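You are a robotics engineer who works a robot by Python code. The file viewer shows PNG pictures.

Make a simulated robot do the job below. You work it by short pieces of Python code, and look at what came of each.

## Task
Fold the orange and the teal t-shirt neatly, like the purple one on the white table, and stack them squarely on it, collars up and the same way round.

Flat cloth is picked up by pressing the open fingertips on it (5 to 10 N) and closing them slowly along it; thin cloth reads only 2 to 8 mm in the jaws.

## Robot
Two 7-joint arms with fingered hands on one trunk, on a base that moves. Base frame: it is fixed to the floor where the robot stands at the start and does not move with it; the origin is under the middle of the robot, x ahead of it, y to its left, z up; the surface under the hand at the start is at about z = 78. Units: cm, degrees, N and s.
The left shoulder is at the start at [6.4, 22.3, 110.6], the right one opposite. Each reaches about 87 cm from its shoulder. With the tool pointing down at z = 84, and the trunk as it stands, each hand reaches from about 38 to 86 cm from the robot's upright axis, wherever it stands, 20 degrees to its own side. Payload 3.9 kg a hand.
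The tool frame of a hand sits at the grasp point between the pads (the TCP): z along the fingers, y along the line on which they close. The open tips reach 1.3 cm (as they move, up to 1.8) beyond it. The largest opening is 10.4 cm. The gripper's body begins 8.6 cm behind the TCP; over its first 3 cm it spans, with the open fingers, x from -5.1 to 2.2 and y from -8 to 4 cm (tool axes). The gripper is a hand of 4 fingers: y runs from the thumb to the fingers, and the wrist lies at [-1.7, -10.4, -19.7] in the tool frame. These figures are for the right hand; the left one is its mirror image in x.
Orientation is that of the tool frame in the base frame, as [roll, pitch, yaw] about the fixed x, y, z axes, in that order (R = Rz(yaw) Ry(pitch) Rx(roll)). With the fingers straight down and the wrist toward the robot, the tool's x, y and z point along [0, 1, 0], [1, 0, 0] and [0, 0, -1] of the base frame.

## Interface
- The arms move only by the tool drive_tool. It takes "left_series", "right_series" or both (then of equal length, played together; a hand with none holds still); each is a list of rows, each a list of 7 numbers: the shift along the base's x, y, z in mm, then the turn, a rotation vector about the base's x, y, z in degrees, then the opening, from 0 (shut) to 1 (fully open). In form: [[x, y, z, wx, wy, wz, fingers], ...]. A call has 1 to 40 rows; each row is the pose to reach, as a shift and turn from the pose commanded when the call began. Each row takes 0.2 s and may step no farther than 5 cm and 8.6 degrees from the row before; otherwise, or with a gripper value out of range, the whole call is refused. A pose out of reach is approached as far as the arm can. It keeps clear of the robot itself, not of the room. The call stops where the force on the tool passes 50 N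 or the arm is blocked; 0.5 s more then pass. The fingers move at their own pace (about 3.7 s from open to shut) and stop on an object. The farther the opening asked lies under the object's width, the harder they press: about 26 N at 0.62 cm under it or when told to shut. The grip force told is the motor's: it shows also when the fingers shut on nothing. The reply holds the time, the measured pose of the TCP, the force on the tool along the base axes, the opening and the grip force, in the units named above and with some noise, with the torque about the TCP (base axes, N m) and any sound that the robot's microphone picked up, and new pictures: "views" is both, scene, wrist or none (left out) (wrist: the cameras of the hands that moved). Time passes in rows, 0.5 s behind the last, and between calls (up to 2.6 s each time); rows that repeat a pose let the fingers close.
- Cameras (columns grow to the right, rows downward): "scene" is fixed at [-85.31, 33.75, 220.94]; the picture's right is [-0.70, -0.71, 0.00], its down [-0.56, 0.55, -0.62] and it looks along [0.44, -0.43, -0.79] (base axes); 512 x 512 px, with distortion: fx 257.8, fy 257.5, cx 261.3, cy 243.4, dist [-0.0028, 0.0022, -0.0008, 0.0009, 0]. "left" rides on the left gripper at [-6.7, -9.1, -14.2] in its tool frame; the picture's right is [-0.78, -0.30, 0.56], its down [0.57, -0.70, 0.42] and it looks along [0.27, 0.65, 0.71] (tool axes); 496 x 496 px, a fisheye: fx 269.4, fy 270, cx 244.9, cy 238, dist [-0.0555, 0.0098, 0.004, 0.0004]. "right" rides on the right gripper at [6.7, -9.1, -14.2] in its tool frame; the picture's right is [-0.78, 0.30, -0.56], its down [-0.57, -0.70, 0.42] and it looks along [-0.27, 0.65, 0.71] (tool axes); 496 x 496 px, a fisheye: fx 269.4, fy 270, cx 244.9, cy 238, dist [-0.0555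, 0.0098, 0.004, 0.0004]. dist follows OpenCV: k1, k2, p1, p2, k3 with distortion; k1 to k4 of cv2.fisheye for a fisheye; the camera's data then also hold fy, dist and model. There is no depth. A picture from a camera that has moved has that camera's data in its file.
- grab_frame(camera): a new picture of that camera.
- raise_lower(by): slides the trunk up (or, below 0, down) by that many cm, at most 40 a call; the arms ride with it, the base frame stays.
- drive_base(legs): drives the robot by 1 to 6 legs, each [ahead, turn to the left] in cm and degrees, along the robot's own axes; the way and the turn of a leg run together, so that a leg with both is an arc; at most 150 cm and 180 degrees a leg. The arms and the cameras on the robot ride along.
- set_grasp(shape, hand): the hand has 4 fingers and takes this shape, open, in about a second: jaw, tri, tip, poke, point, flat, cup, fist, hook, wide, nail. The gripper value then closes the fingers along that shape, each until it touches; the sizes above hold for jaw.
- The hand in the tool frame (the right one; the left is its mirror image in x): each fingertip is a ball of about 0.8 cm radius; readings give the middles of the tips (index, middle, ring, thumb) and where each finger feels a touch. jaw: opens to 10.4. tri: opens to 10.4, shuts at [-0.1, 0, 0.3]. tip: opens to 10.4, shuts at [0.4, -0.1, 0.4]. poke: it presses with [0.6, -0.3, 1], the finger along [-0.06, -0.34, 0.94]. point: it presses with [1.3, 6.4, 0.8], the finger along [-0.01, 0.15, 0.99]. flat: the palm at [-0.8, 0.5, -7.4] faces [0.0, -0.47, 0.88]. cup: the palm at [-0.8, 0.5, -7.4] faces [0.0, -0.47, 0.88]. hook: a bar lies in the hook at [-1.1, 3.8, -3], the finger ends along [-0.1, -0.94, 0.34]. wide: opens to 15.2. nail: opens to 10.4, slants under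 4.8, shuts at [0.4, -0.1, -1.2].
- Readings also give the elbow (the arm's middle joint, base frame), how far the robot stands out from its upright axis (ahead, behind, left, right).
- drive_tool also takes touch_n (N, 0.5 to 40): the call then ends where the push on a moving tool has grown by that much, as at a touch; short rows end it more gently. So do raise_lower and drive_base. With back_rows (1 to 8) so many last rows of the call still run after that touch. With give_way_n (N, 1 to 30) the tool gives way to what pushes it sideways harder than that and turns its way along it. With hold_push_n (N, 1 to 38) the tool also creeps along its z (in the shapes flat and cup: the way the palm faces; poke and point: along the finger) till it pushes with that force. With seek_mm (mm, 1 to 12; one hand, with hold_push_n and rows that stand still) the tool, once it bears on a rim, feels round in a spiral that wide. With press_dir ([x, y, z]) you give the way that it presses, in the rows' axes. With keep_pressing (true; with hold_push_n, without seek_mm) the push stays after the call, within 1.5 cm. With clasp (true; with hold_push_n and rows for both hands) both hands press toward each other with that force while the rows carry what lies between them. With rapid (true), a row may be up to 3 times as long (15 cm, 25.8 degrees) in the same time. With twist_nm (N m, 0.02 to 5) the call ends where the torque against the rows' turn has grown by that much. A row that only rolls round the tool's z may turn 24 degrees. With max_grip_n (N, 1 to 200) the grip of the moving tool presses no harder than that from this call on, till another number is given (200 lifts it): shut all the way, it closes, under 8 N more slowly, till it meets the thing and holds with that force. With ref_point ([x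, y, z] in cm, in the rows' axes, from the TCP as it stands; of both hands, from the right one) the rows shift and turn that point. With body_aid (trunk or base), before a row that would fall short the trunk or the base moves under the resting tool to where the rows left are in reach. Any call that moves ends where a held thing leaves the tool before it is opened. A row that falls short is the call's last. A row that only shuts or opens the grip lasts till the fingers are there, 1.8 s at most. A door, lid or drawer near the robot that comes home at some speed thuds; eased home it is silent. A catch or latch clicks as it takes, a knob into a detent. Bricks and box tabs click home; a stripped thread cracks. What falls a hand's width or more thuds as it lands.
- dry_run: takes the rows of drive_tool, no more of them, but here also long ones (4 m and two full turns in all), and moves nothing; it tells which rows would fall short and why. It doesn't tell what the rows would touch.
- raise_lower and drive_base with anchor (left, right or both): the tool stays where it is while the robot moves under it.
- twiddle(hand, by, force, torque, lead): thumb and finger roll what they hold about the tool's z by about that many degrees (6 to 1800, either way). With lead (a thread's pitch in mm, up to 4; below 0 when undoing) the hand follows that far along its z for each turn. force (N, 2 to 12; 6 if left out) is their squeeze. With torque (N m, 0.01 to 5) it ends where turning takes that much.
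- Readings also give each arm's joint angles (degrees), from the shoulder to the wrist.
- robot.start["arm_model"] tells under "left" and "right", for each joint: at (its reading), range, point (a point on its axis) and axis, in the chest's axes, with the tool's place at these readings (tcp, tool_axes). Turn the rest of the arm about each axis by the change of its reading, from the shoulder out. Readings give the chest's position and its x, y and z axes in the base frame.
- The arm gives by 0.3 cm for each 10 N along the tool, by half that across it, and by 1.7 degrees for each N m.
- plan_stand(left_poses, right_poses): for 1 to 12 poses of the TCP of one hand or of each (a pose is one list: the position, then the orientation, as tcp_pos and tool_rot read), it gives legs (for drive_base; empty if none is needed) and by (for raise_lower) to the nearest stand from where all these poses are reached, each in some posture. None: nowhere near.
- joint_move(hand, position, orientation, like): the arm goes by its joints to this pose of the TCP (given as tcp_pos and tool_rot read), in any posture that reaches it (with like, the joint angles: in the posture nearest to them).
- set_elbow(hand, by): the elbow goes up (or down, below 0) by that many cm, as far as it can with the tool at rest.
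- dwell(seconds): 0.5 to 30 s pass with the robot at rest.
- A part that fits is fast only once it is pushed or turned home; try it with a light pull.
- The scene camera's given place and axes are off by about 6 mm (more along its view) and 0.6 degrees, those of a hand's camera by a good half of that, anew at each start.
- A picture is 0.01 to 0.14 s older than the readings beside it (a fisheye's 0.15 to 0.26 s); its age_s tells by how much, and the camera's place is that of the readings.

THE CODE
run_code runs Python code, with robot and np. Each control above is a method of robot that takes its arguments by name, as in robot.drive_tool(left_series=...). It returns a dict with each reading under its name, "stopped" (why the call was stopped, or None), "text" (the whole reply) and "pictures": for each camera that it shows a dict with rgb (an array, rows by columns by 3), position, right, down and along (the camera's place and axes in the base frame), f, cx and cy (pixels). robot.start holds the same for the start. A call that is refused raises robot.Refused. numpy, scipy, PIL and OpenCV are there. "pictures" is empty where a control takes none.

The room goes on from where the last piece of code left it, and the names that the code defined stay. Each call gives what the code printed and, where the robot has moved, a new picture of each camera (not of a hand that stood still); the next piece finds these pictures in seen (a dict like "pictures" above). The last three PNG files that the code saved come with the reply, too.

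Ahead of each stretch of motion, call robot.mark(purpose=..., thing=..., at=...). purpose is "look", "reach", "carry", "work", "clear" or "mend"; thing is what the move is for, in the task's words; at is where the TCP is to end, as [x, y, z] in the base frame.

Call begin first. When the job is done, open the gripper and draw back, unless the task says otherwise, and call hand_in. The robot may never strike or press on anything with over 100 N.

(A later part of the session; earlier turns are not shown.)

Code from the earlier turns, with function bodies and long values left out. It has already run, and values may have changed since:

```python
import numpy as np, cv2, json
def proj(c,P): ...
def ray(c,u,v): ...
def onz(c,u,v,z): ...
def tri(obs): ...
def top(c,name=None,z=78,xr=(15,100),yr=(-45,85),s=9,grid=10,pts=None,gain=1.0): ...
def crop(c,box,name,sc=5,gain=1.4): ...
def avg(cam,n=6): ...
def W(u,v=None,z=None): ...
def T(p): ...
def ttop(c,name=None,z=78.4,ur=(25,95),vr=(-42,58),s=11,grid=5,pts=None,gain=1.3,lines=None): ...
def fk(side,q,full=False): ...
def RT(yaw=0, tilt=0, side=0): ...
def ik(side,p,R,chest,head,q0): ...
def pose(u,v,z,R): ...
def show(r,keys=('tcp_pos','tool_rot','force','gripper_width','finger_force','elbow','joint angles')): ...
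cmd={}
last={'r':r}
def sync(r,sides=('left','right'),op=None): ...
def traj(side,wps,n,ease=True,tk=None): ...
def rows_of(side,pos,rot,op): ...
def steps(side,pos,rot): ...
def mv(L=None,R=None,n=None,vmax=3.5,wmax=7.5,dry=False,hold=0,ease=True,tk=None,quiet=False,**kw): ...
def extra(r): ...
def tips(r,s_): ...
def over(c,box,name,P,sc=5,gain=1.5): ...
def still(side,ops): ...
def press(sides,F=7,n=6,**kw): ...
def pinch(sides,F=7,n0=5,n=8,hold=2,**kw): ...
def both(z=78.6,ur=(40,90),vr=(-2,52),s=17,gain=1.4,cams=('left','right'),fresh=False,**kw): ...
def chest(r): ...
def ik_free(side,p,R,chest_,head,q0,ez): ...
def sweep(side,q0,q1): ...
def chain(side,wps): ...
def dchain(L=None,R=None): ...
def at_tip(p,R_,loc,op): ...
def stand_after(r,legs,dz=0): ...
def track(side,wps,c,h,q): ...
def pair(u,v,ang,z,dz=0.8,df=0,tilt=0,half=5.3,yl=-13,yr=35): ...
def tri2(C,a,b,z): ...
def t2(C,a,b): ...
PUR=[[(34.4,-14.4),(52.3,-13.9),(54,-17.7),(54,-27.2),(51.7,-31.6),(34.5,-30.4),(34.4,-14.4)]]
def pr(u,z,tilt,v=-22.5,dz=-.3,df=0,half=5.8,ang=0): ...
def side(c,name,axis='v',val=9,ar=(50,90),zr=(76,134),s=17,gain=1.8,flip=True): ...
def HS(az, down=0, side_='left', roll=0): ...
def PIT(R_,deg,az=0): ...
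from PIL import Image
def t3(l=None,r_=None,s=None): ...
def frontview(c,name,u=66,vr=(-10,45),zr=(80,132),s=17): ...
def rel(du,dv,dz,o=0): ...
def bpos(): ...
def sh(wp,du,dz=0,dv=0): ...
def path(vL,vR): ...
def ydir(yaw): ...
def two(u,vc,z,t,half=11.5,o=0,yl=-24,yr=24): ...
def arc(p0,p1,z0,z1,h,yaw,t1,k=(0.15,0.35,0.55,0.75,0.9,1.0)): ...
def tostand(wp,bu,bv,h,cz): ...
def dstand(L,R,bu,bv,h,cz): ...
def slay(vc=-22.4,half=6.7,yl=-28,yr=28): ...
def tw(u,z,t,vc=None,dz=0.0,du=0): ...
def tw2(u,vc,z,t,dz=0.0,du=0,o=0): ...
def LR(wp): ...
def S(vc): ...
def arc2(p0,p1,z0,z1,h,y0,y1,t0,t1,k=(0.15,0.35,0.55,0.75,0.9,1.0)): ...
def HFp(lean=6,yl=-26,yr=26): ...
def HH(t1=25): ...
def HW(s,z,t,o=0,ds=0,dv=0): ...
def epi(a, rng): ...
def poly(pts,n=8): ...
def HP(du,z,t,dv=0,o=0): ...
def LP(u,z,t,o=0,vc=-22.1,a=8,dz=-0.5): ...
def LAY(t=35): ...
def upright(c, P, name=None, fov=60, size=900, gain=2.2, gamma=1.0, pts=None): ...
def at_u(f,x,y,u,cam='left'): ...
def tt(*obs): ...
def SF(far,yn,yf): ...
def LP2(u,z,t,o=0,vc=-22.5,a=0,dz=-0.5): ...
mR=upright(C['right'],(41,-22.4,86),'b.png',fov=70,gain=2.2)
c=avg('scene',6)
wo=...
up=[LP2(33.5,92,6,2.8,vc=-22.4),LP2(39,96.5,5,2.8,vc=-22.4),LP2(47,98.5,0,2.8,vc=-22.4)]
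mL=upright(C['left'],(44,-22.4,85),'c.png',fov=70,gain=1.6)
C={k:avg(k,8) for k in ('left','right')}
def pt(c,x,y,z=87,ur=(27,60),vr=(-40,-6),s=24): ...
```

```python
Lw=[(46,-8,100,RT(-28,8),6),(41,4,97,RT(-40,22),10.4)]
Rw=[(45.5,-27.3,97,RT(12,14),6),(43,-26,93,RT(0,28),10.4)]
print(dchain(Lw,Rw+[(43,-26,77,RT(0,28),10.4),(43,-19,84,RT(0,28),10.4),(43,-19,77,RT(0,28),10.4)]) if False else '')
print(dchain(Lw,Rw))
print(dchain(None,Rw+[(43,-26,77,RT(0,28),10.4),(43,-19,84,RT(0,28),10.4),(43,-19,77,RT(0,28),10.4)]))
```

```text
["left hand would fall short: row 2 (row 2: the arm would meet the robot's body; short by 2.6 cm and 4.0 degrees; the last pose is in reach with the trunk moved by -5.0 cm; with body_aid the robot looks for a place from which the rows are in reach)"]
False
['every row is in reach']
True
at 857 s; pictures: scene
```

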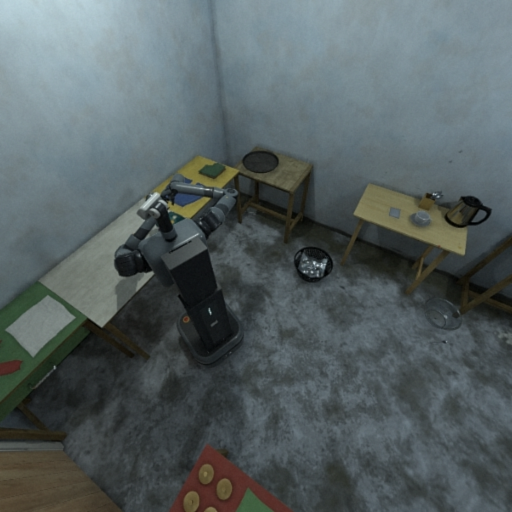

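```python
Lw=[(48.5,-8,99,RT(-35,8),6),(49,4,94,RT(-58,20),10.4)]
ok=dchain(Lw,Rw)
if ok:
    robot.mark(purpose='reach',thing='stack of t-shirts',at=list(W(43,-26,83)))
    r=mv(Lw,Rw,vmax=3,quiet=True)
    r=robot.set_grasp(shape='flat',hand='right');last['r']=r;show(r)
    print(r['right_fingertips']);print(np.round(T(tips(r,'right')),1))
    C={k:avg(k,5) for k in ('left','right')}
    mL=upright(C['left'],(44,-18,85),'a.png',fov=55,gain=1.8)
    mR=upright(C['right'],(44,-22,88),'b.png',fov=80,gain=1.8)
```

```text
['every row is in reach']
t 860.5 stopped: None base [-4.88, 9.93, -5.7] chest [-4.58, 9.63, 119.02]
left T [48.97  3.92 94.06] rot [159.8, 0.1, 47.1] F [-0.2, 0.5, 0.3] w 10.27 ff 0.0 elb [ 25.  49. 102.] q [4.4, 56.6, -27.1, 137.2, 32.2, -46.7, 23.5]
right T [ 42.98 -26.03  93.06] rot [152.2, 0.3, 104.8] F [-0.1, 0.0, 0.5] w 0.0 ff 0.0 elb [ -9. -35. 101.] q [-0.3, 55.5, -26.3, 128.7, 9.1, -37.6, 43.0]
[[1.58, 8.98, -1.82], [-1.17, 10.11, -1.48], [-3.79, 9.01, -1.61], [4.79, 5.21, -4.51]]
[[ 50.1 -24.4  98.8]
 [ 51.2 -27.2  99.1]
 [ 50.2 -29.8  98.7]
 [ 45.5 -21.2  99.5]]
at 861 s; pictures: scene, right, left, a.png, b.png
```

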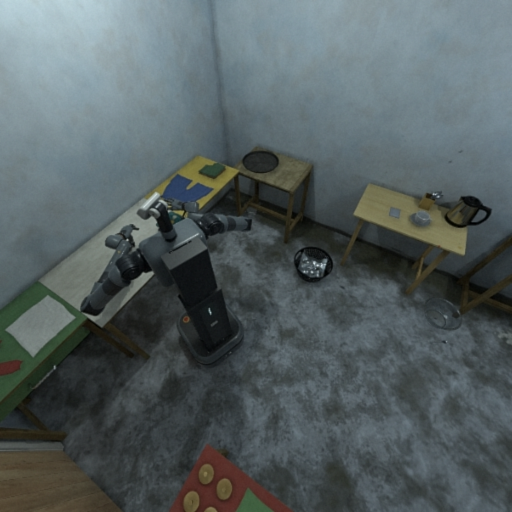

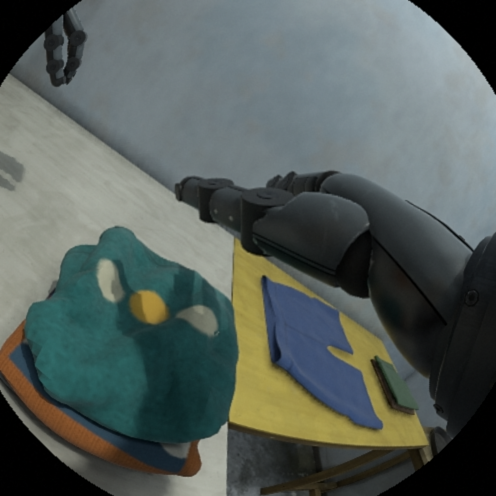

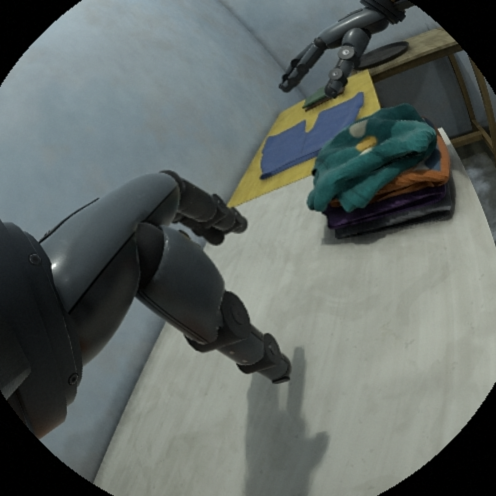

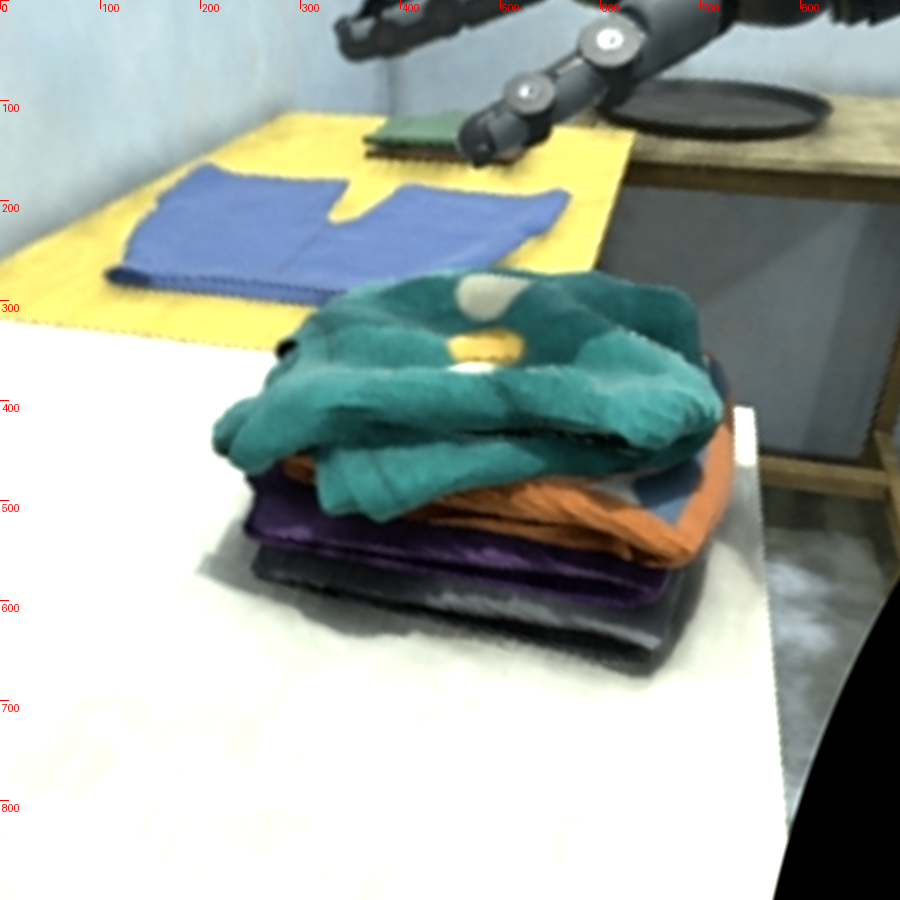

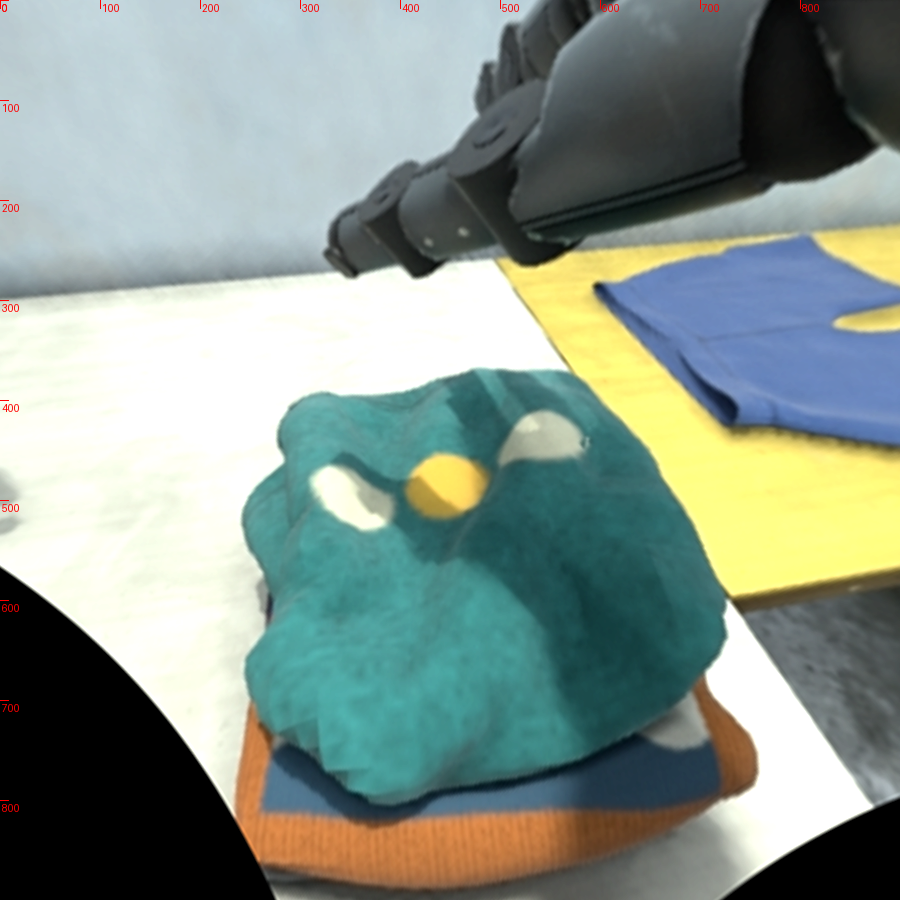

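```python
P0=C['left']
robot.mark(purpose='work',thing='stack of t-shirts',at=list(W(43,-26,79)))
cmd['right'][2]=10.4
r=mv(None,[(43,-26,83.3,RT(0,28),10.4)],vmax=2.5,quiet=True)
r=robot.drive_tool(right_series=still('right',[10.4]*16),hold_push_n=12);last['r']=r;sync(r,('right',));show(r)
cL=avg('left',4)
upright(cL,(44,-18,85),'a.png',fov=55,gain=1.8)
```

```text
t 865.9 stopped: None base [-4.88, 9.93, -5.7] chest [-4.64, 9.69, 119.02]
left T [48.93  3.97 94.08] rot [159.8, 0.1, 47.1] F [-0.1, 0.3, 0.4] w 10.27 ff 0.1 elb [ 25.  49. 102.] q [4.4, 56.6, -27.1, 137.2, 32.2, -46.7, 23.5]
right T [ 42.97 -25.99  78.09] rot [151.6, -0.1, 105.1] F [0.0, 0.1, 6.1] w 0.0 ff 0.2 elb [-10. -28.  95.] q [-6.4, 37.8, -30.3, 106.3, -5.2, -18.7, 37.4]
at 868 s; pictures: scene, right, a.png
```

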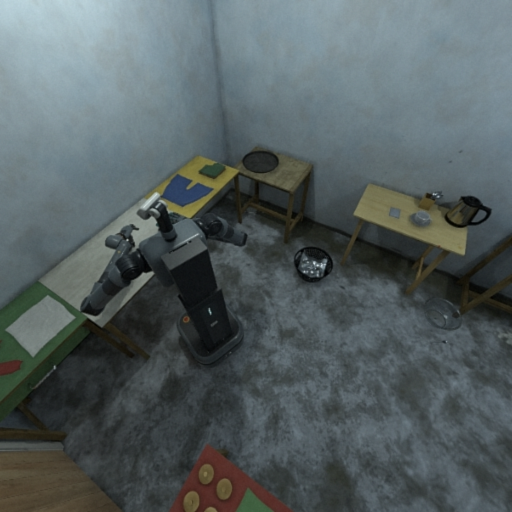

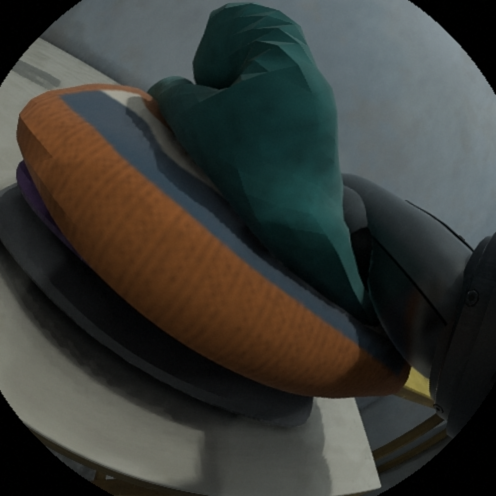

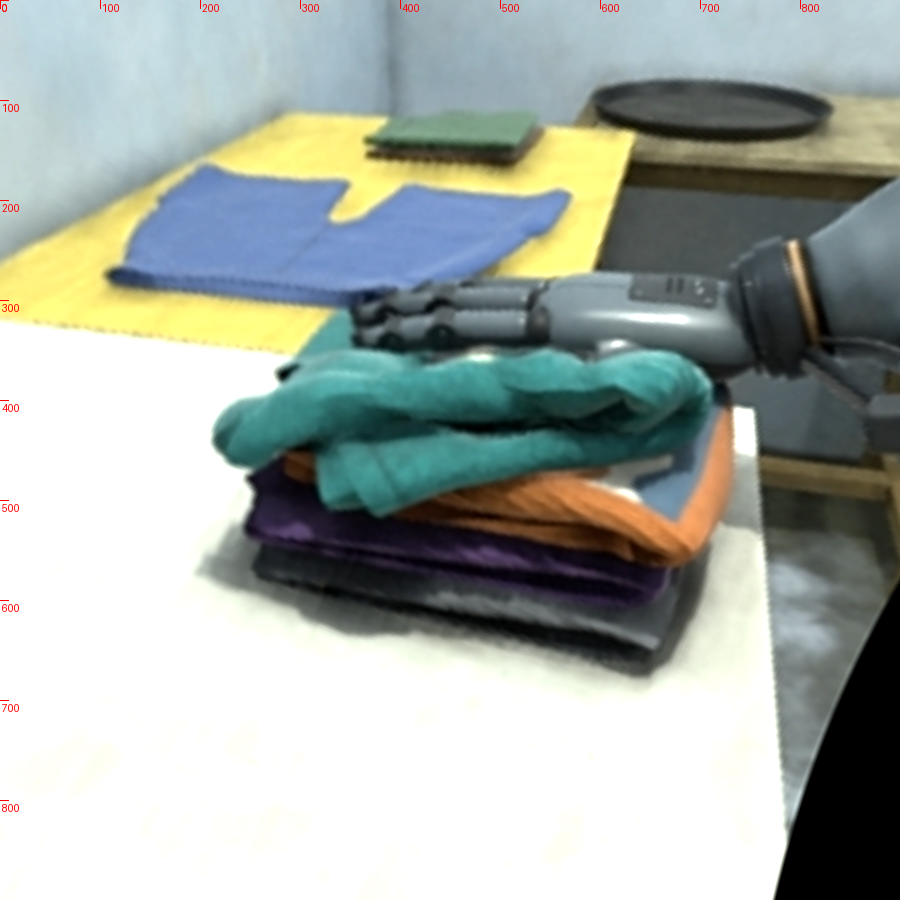

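```python
r=mv(None,[(43,-26,83,RT(0,28),10.4),(43.5,-24,85.5,RT(0,28),10.4),(44.3,-19,84.5,RT(0,28),10.4)],vmax=2.2)
cL=avg('left',4)
upright(cL,(44,-18,85),'a.png',fov=55,gain=1.8)
upright(avg('right',3),(44,-22,86),'b.png',fov=100,gain=1.8)
```

```text
t 870.2 stopped: None base [-4.88, 9.93, -5.7] chest [-4.58, 9.68, 119.02]
left T [48.98  3.95 94.07] rot [159.8, 0.1, 47.1] F [-0.2, 0.3, 0.3] w 10.27 ff 0.0 elb [ 25.  49. 102.] q [4.4, 56.6, -27.1, 137.2, 32.2, -46.7, 23.5]
right T [ 44.3 -19.   84.2] rot [152.2, 0.2, 104.9] F [0.0, 0.1, 0.4] w 9.6 ff 0.0 elb [ -8. -27.  94.] q [-3.4, 34.5, -35.1, 117.6, -9.6, -34.9, 39.2]
at 870 s; pictures: scene, right, a.png, b.png
```

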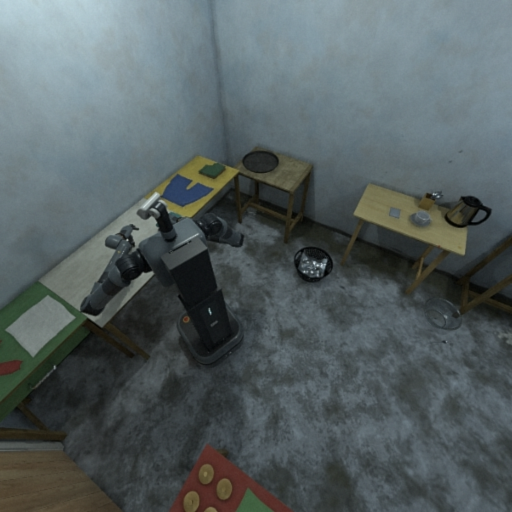

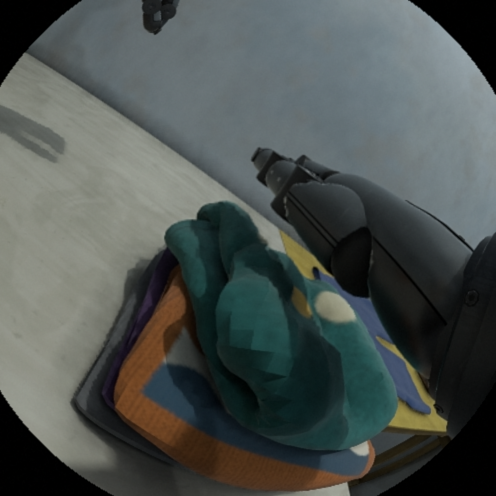

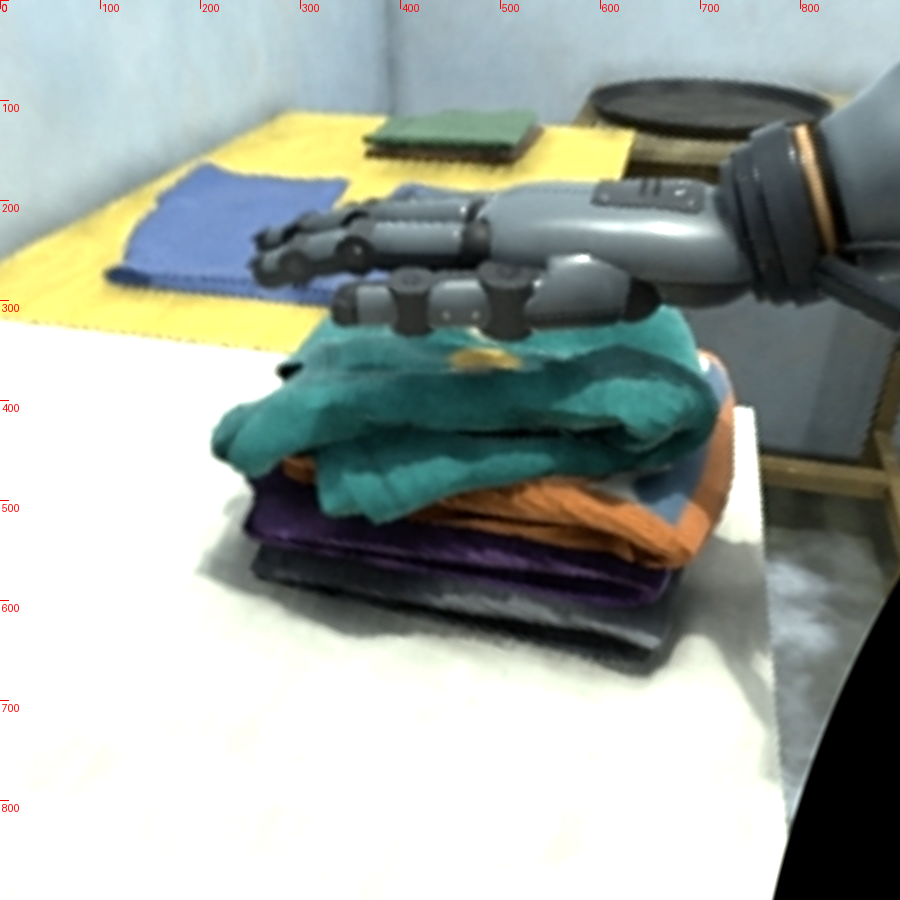

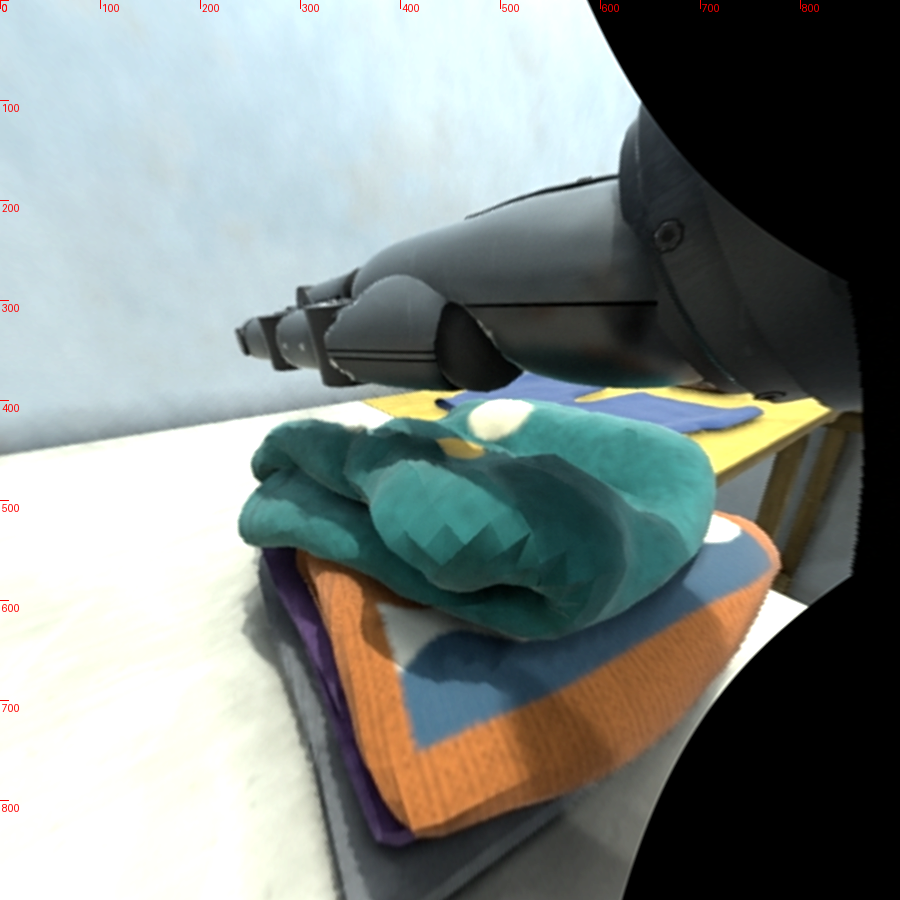

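```python
robot.mark(purpose='work',thing='stack of t-shirts',at=list(W(44,-19.3,78)))
r=mv(None,[(43.8,-19.5,80,RT(0,28),10.4)],vmax=1.5,quiet=True)
r=robot.drive_tool(right_series=still('right',[10.4]*12),hold_push_n=12);last['r']=r;sync(r,('right',));show(r)
cL=avg('left',3);upright(cL,(44,-18,85),'c.png',fov=55,gain=1.8)
robot.mark(purpose='clear',thing='stack of t-shirts',at=list(W(47,-27,99)))
wp=[(43.8,-19.5,84,RT(0,28),10.4),(45,-23,92,RT(8,16),10.4),(47,-27.5,99,RT(20,2),10.4)]
print(dchain(None,wp))
r=mv(None,wp,vmax=2.8)
C={k:avg(k,6) for k in ('left','right')}
mL=upright(C['left'],(44,-18,85),'a.png',fov=55,gain=1.8)
ttop(C['right'],'b.png',z=86.5,ur=(28,58),vr=(-37,-9),s=30,gain=1.9,lines=PUR)
```

```text
t 874.4 stopped: None base [-4.88, 9.93, -5.7] chest [-4.69, 9.7, 119.01]
left T [48.91  3.99 94.09] rot [159.8, 0.1, 47.1] F [-0.2, 0.4, 0.2] w 10.27 ff 0.1 elb [ 25.  49. 102.] q [4.4, 56.6, -27.1, 137.2, 32.2, -46.7, 23.5]
right T [ 43.77 -19.46  78.06] rot [152.5, 0.0, 104.5] F [0.0, 0.4, 10.4] w 9.6 ff 0.0 elb [ -9. -24.  93.] q [-6.8, 29.1, -34.2, 107.7, -14.7, -25.6, 38.8]
['every row is in reach']
True
t 878.3 stopped: None base [-4.88, 9.93, -5.7] chest [-4.56, 9.65, 119.01]
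left T [48.99  3.93 94.05] rot [159.8, 0.1, 47.1] F [-0.2, 0.4, 0.3] w 10.27 ff 0.1 elb [ 25.  49. 102.] q [4.4, 56.6, -27.1, 137.2, 32.2, -46.7, 23.5]
right T [ 47.07 -27.57  98.51] rot [178.1, -0.1, 125.4] F [0.1, 0.1, 0.4] w 9.6 ff 0.0 elb [  3. -41. 111.] q [38.2, 64.4, -33.1, 114.4, 71.4, -62.8, 7.8]
at 878 s; pictures: scene, right, c.png, a.png, b.png
```

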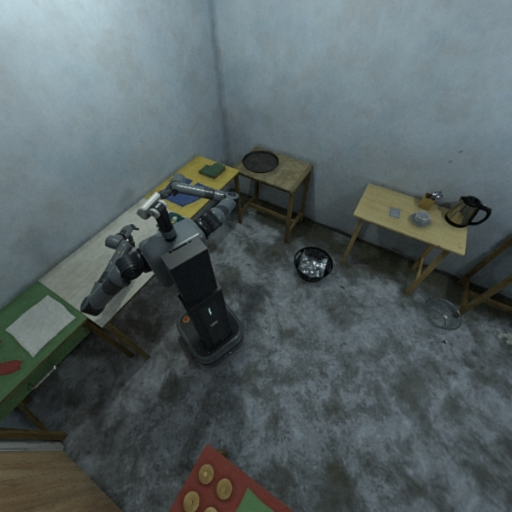

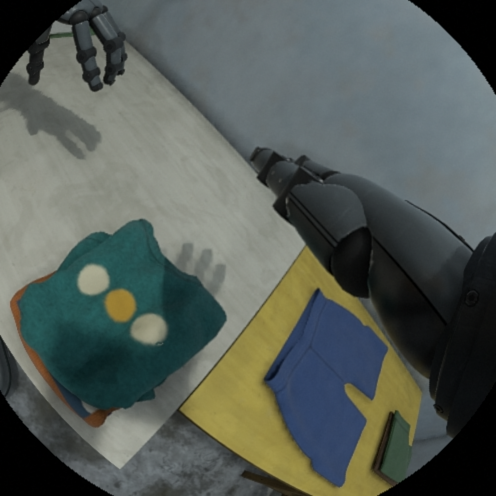

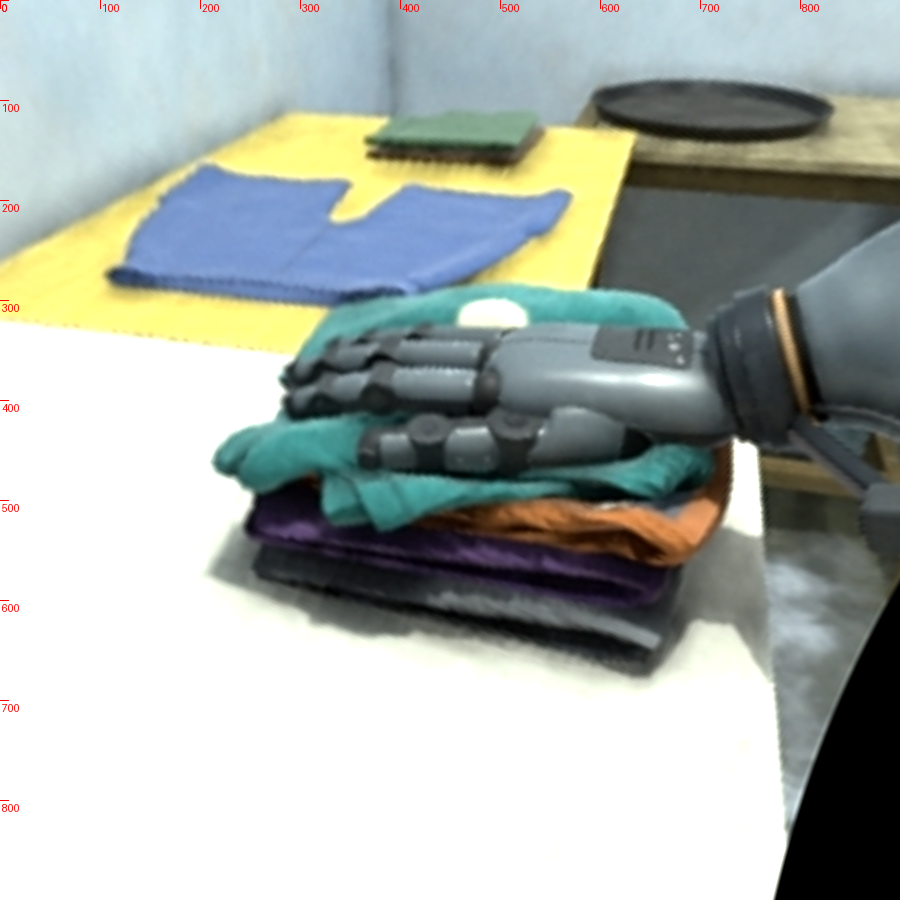

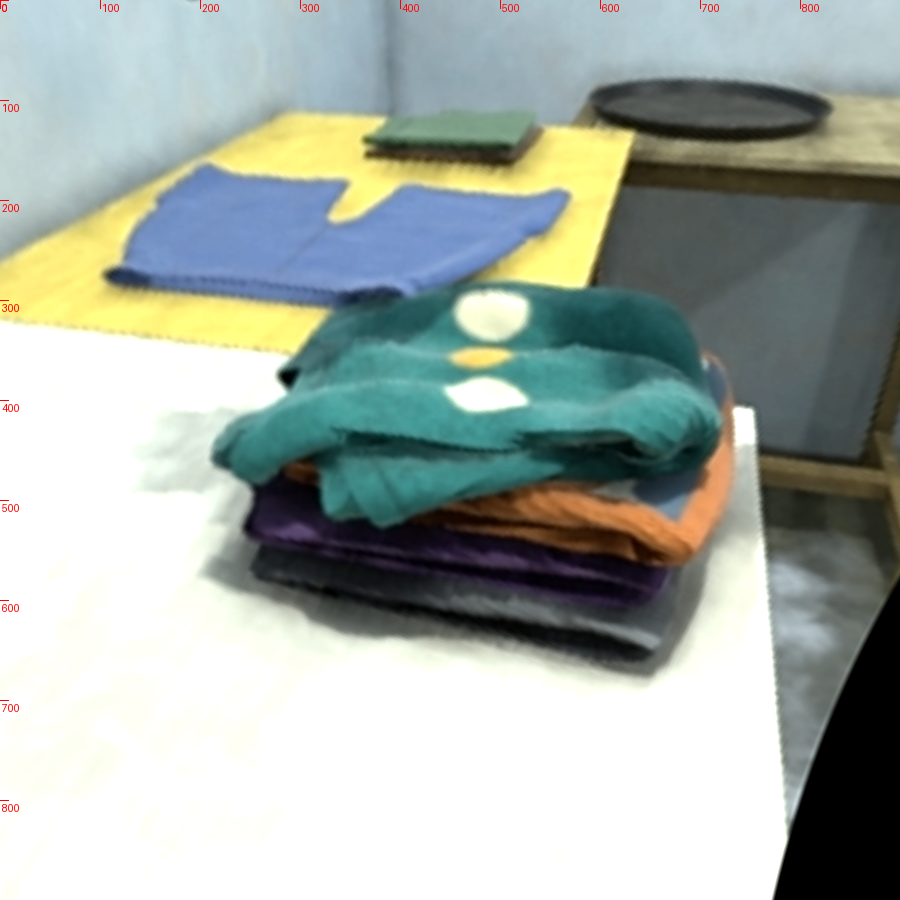

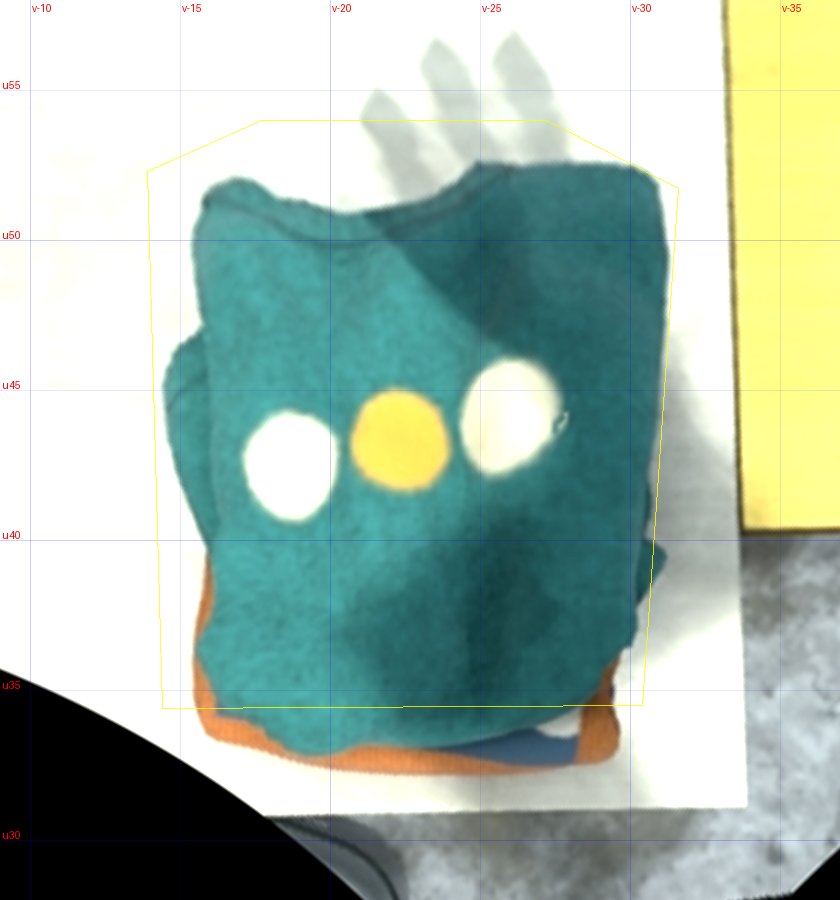

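```python
def pr(x,y): return tuple(proj(C['right'],W(58-y/30,-9-x/30,86.5)))
for nm,a,b in [('dot L',(485,395),(291,465)),('dot M',(481,357),(400,440)),('dot R',(492,314),(510,416)),('tip L',(215,452),(235,179)),('shoulder R',(281,375),(652,178)),('hem L',(325,512),(175,352)),('fold L',(665,440),(197,650)),('orange L',(690,557),(205,735))]:
    print(nm,t2(C,mL(*a),pr(*b)))
for nm,a,z in [('purple far L',(248,528),81),('purple near L',(660,598),81),('grey near L',(652,670),78.4)]:
    print(nm,np.round(T(onz(C['left'],*mL(*a),z)),1))
upright(C['left'],(44,-16,83),'a.png',fov=38,gain=2.2)
c=avg('scene',6);crop(c,(0,130,260,400),'b.png',3.4,1.4)
```

```text
dot L (array([ 42.5, -18.9,  87.3]), np.float64(1.7))
dot M (array([ 43.4, -22.4,  87.2]), np.float64(2.2))
dot R (array([ 43.9, -25.9,  87.8]), np.float64(1.2))
tip L (array([ 53.7, -16.1,  84.3]), np.float64(1.8))
shoulder R (array([ 57.9, -32.5,  79. ]), np.float64(4.8))
hem L (array([ 47.7, -13.8,  83.9]), np.float64(2.6))
fold L (array([ 35.9, -16.1,  88. ]), np.float64(3.4))
orange L (array([ 33.6, -14.9,  83.8]), np.float64(2.4))
purple far L [ 52.6 -15.6  81. ]
purple near L [ 34.7 -15.6  81. ]
grey near L [ 34.6 -14.2  78.4]
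at 878 s; pictures: a.png, b.png
```

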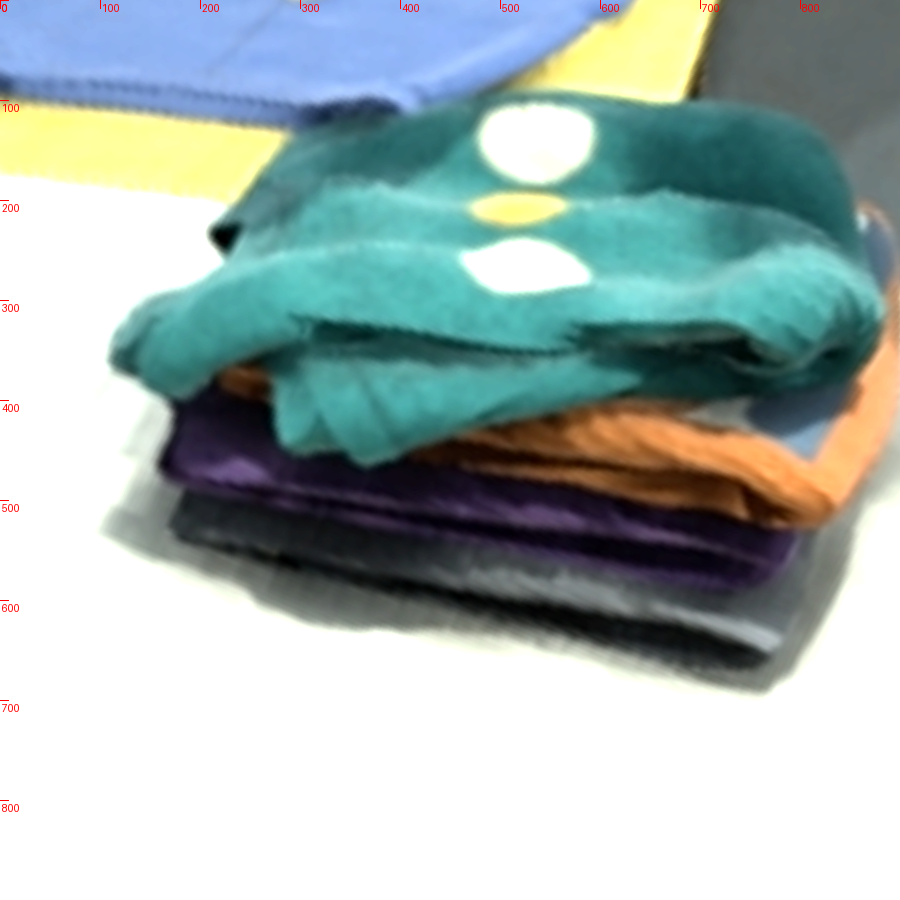

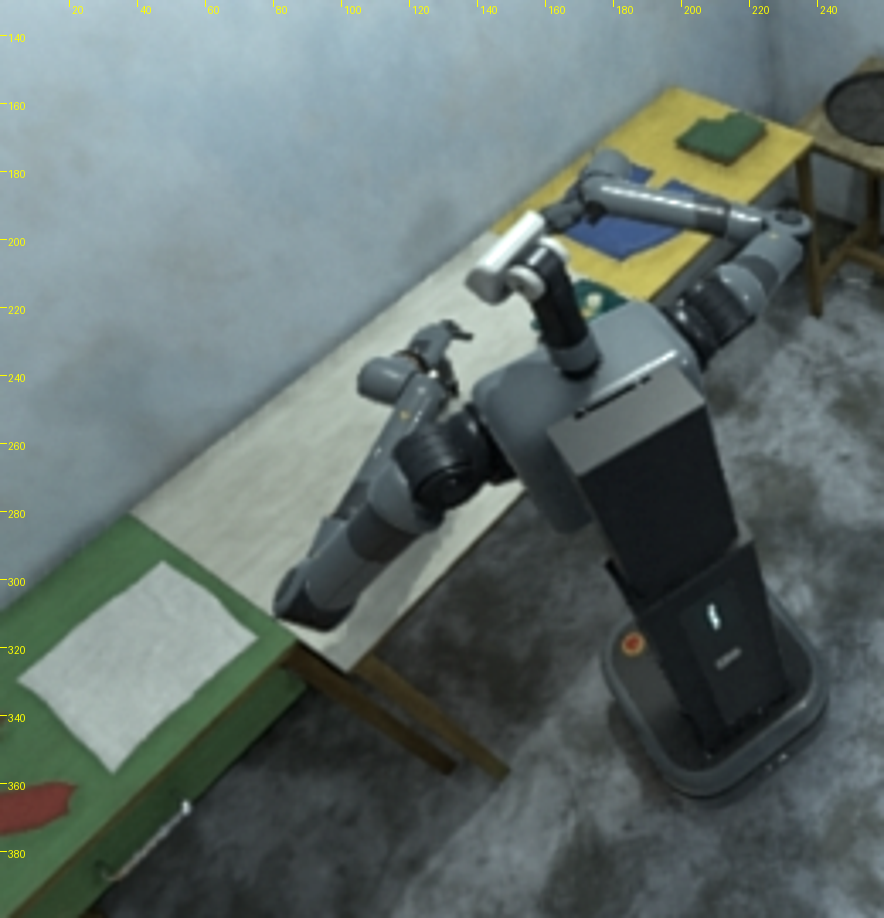

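```python
robot.mark(purpose='clear',thing='stack of t-shirts',at=list(W(26.5,-19.8,98.5)))
r=robot.drive_base(legs=[[-22,0]]);sync(r);last['r']=r;show(r);print(bpos())
C={k:avg(k,6) for k in ('left','right','scene')}
upright(C['left'],(44,-22,83),'a.png',fov=36,gain=1.8)
upright(C['right'],(44,-22,83),'b.png',fov=50,gain=1.9)
s0=robot.start['pictures']['scene']['rgb']
box=(0,130,340,470)
A=Image.fromarray(np.clip(s0*1.4,0,255).astype(np.uint8)).crop(box).resize((680,680),Image.BICUBIC)
B=Image.fromarray(np.clip(C['scene']['rgb']*1.4,0,255).astype(np.uint8)).crop(box).resize((680,680),Image.BICUBIC)
I=Image.new('RGB',(1360,680));I.paste(A,(0,0));I.paste(B,(680,0));I.save('c.png')
```

```text
t 880.4 stopped: None base [-26.34, 12.08, -5.7] chest [-26.71, 11.96, 119.01]
left T [28.24 11.79 94.13] rot [159.8, 0.1, 47.1] F [-0.4, 0.4, 0.4] w 10.27 ff 0.0 elb [  4.  57. 102.] q [4.3, 56.6, -27.0, 137.2, 32.2, -46.6, 23.5]
right T [ 26.28 -19.67  98.53] rot [178.0, 0.0, 125.2] F [-0.2, 0.6, 0.5] w 9.6 ff 0.2 elb [-17. -33. 111.] q [38.1, 64.4, -33.1, 114.5, 71.2, -62.7, 8.0]
(array([-22.3,  18.4]), np.float64(-20.6), 119.01)
at 880 s; pictures: scene, right, left, a.png, b.png, c.png
```

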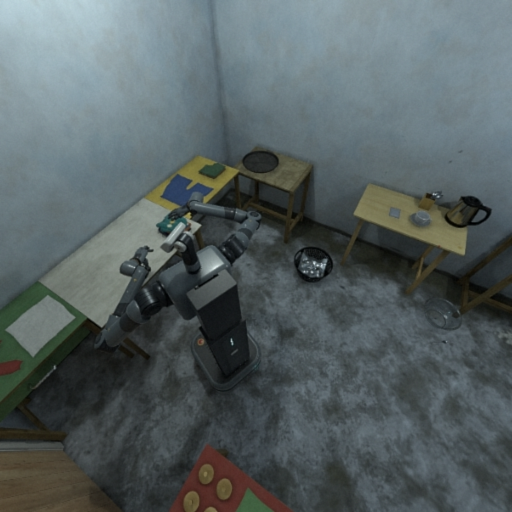

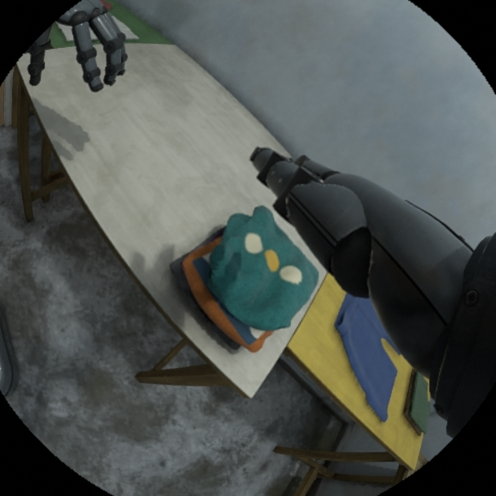

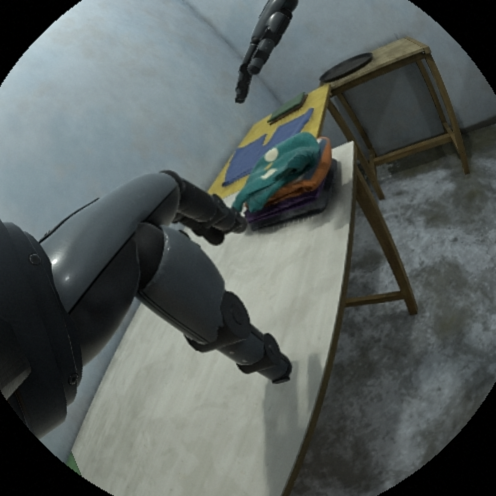

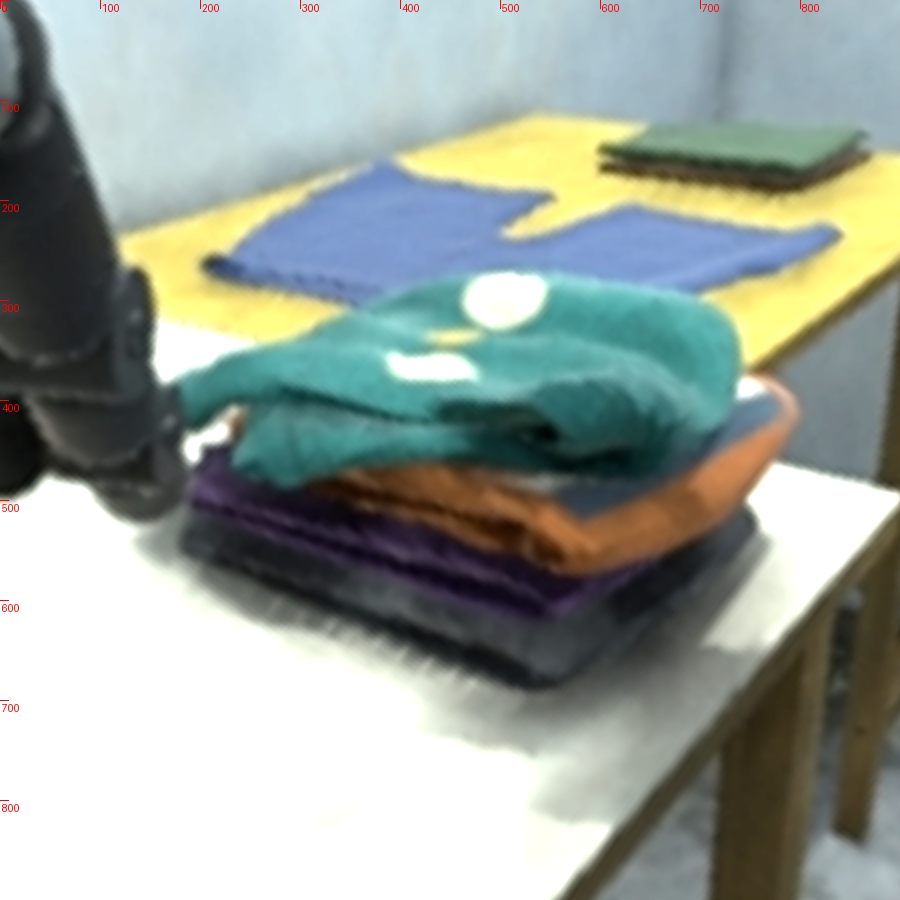

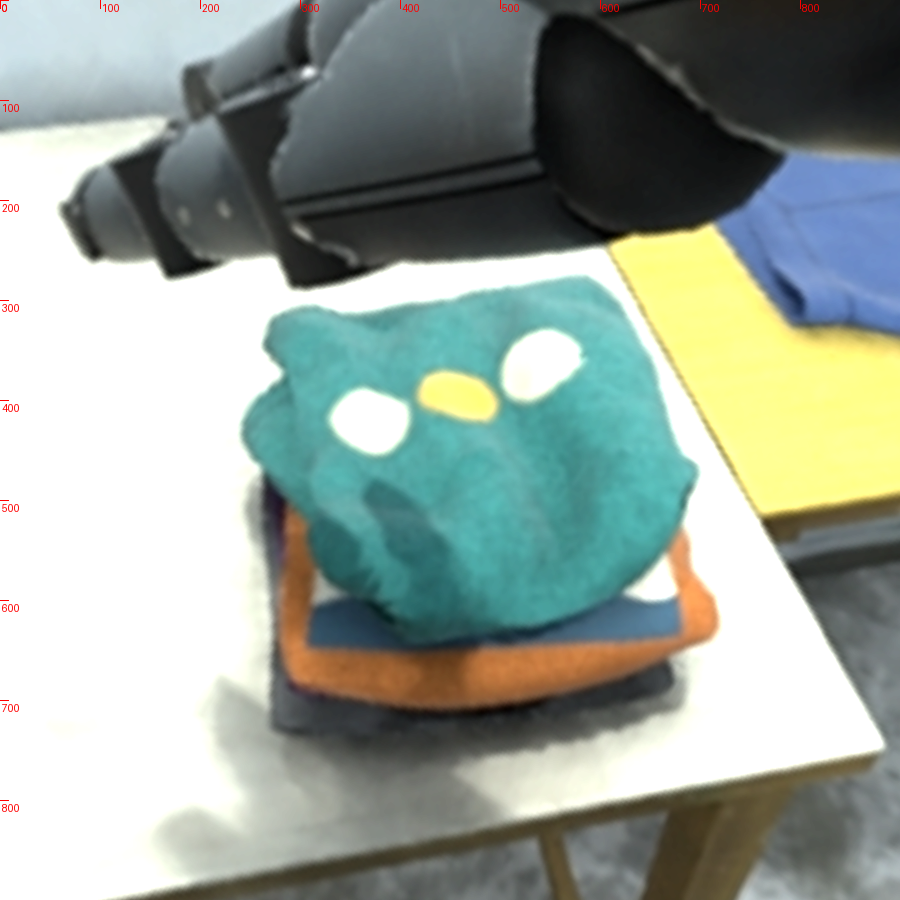

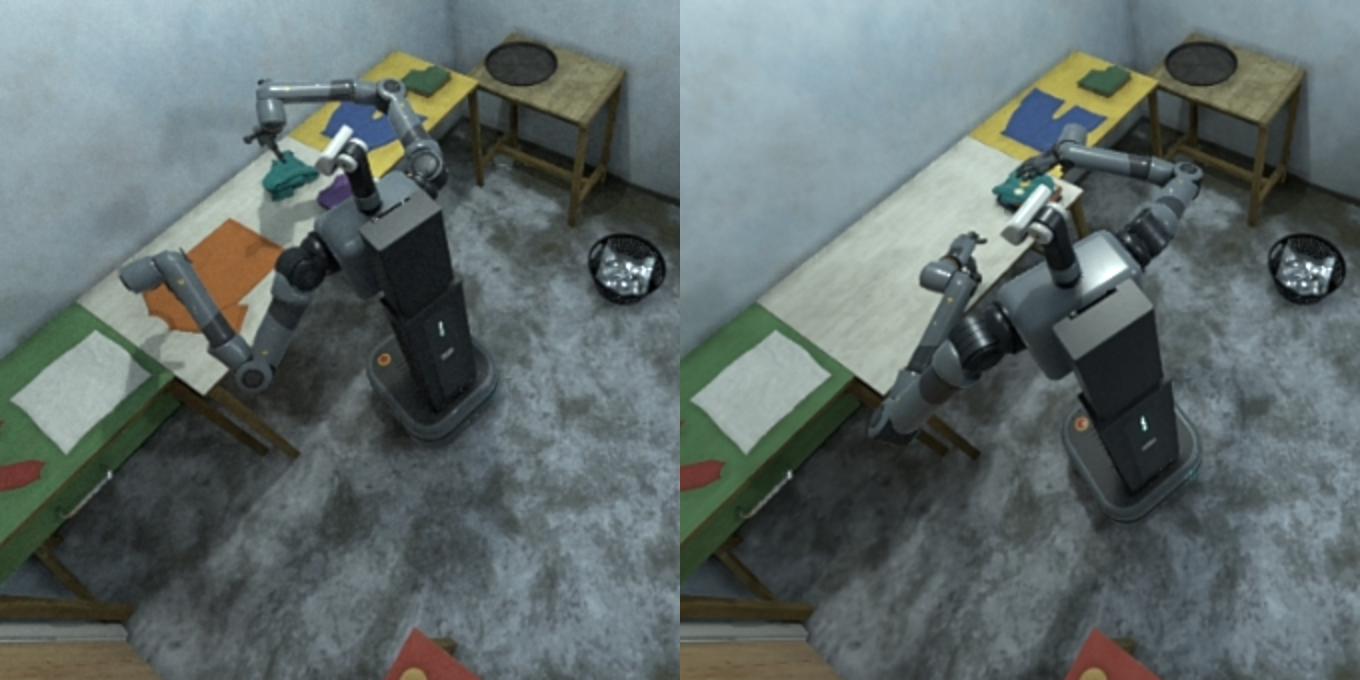

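Request:
hand_in()

```text
Handed in.
```

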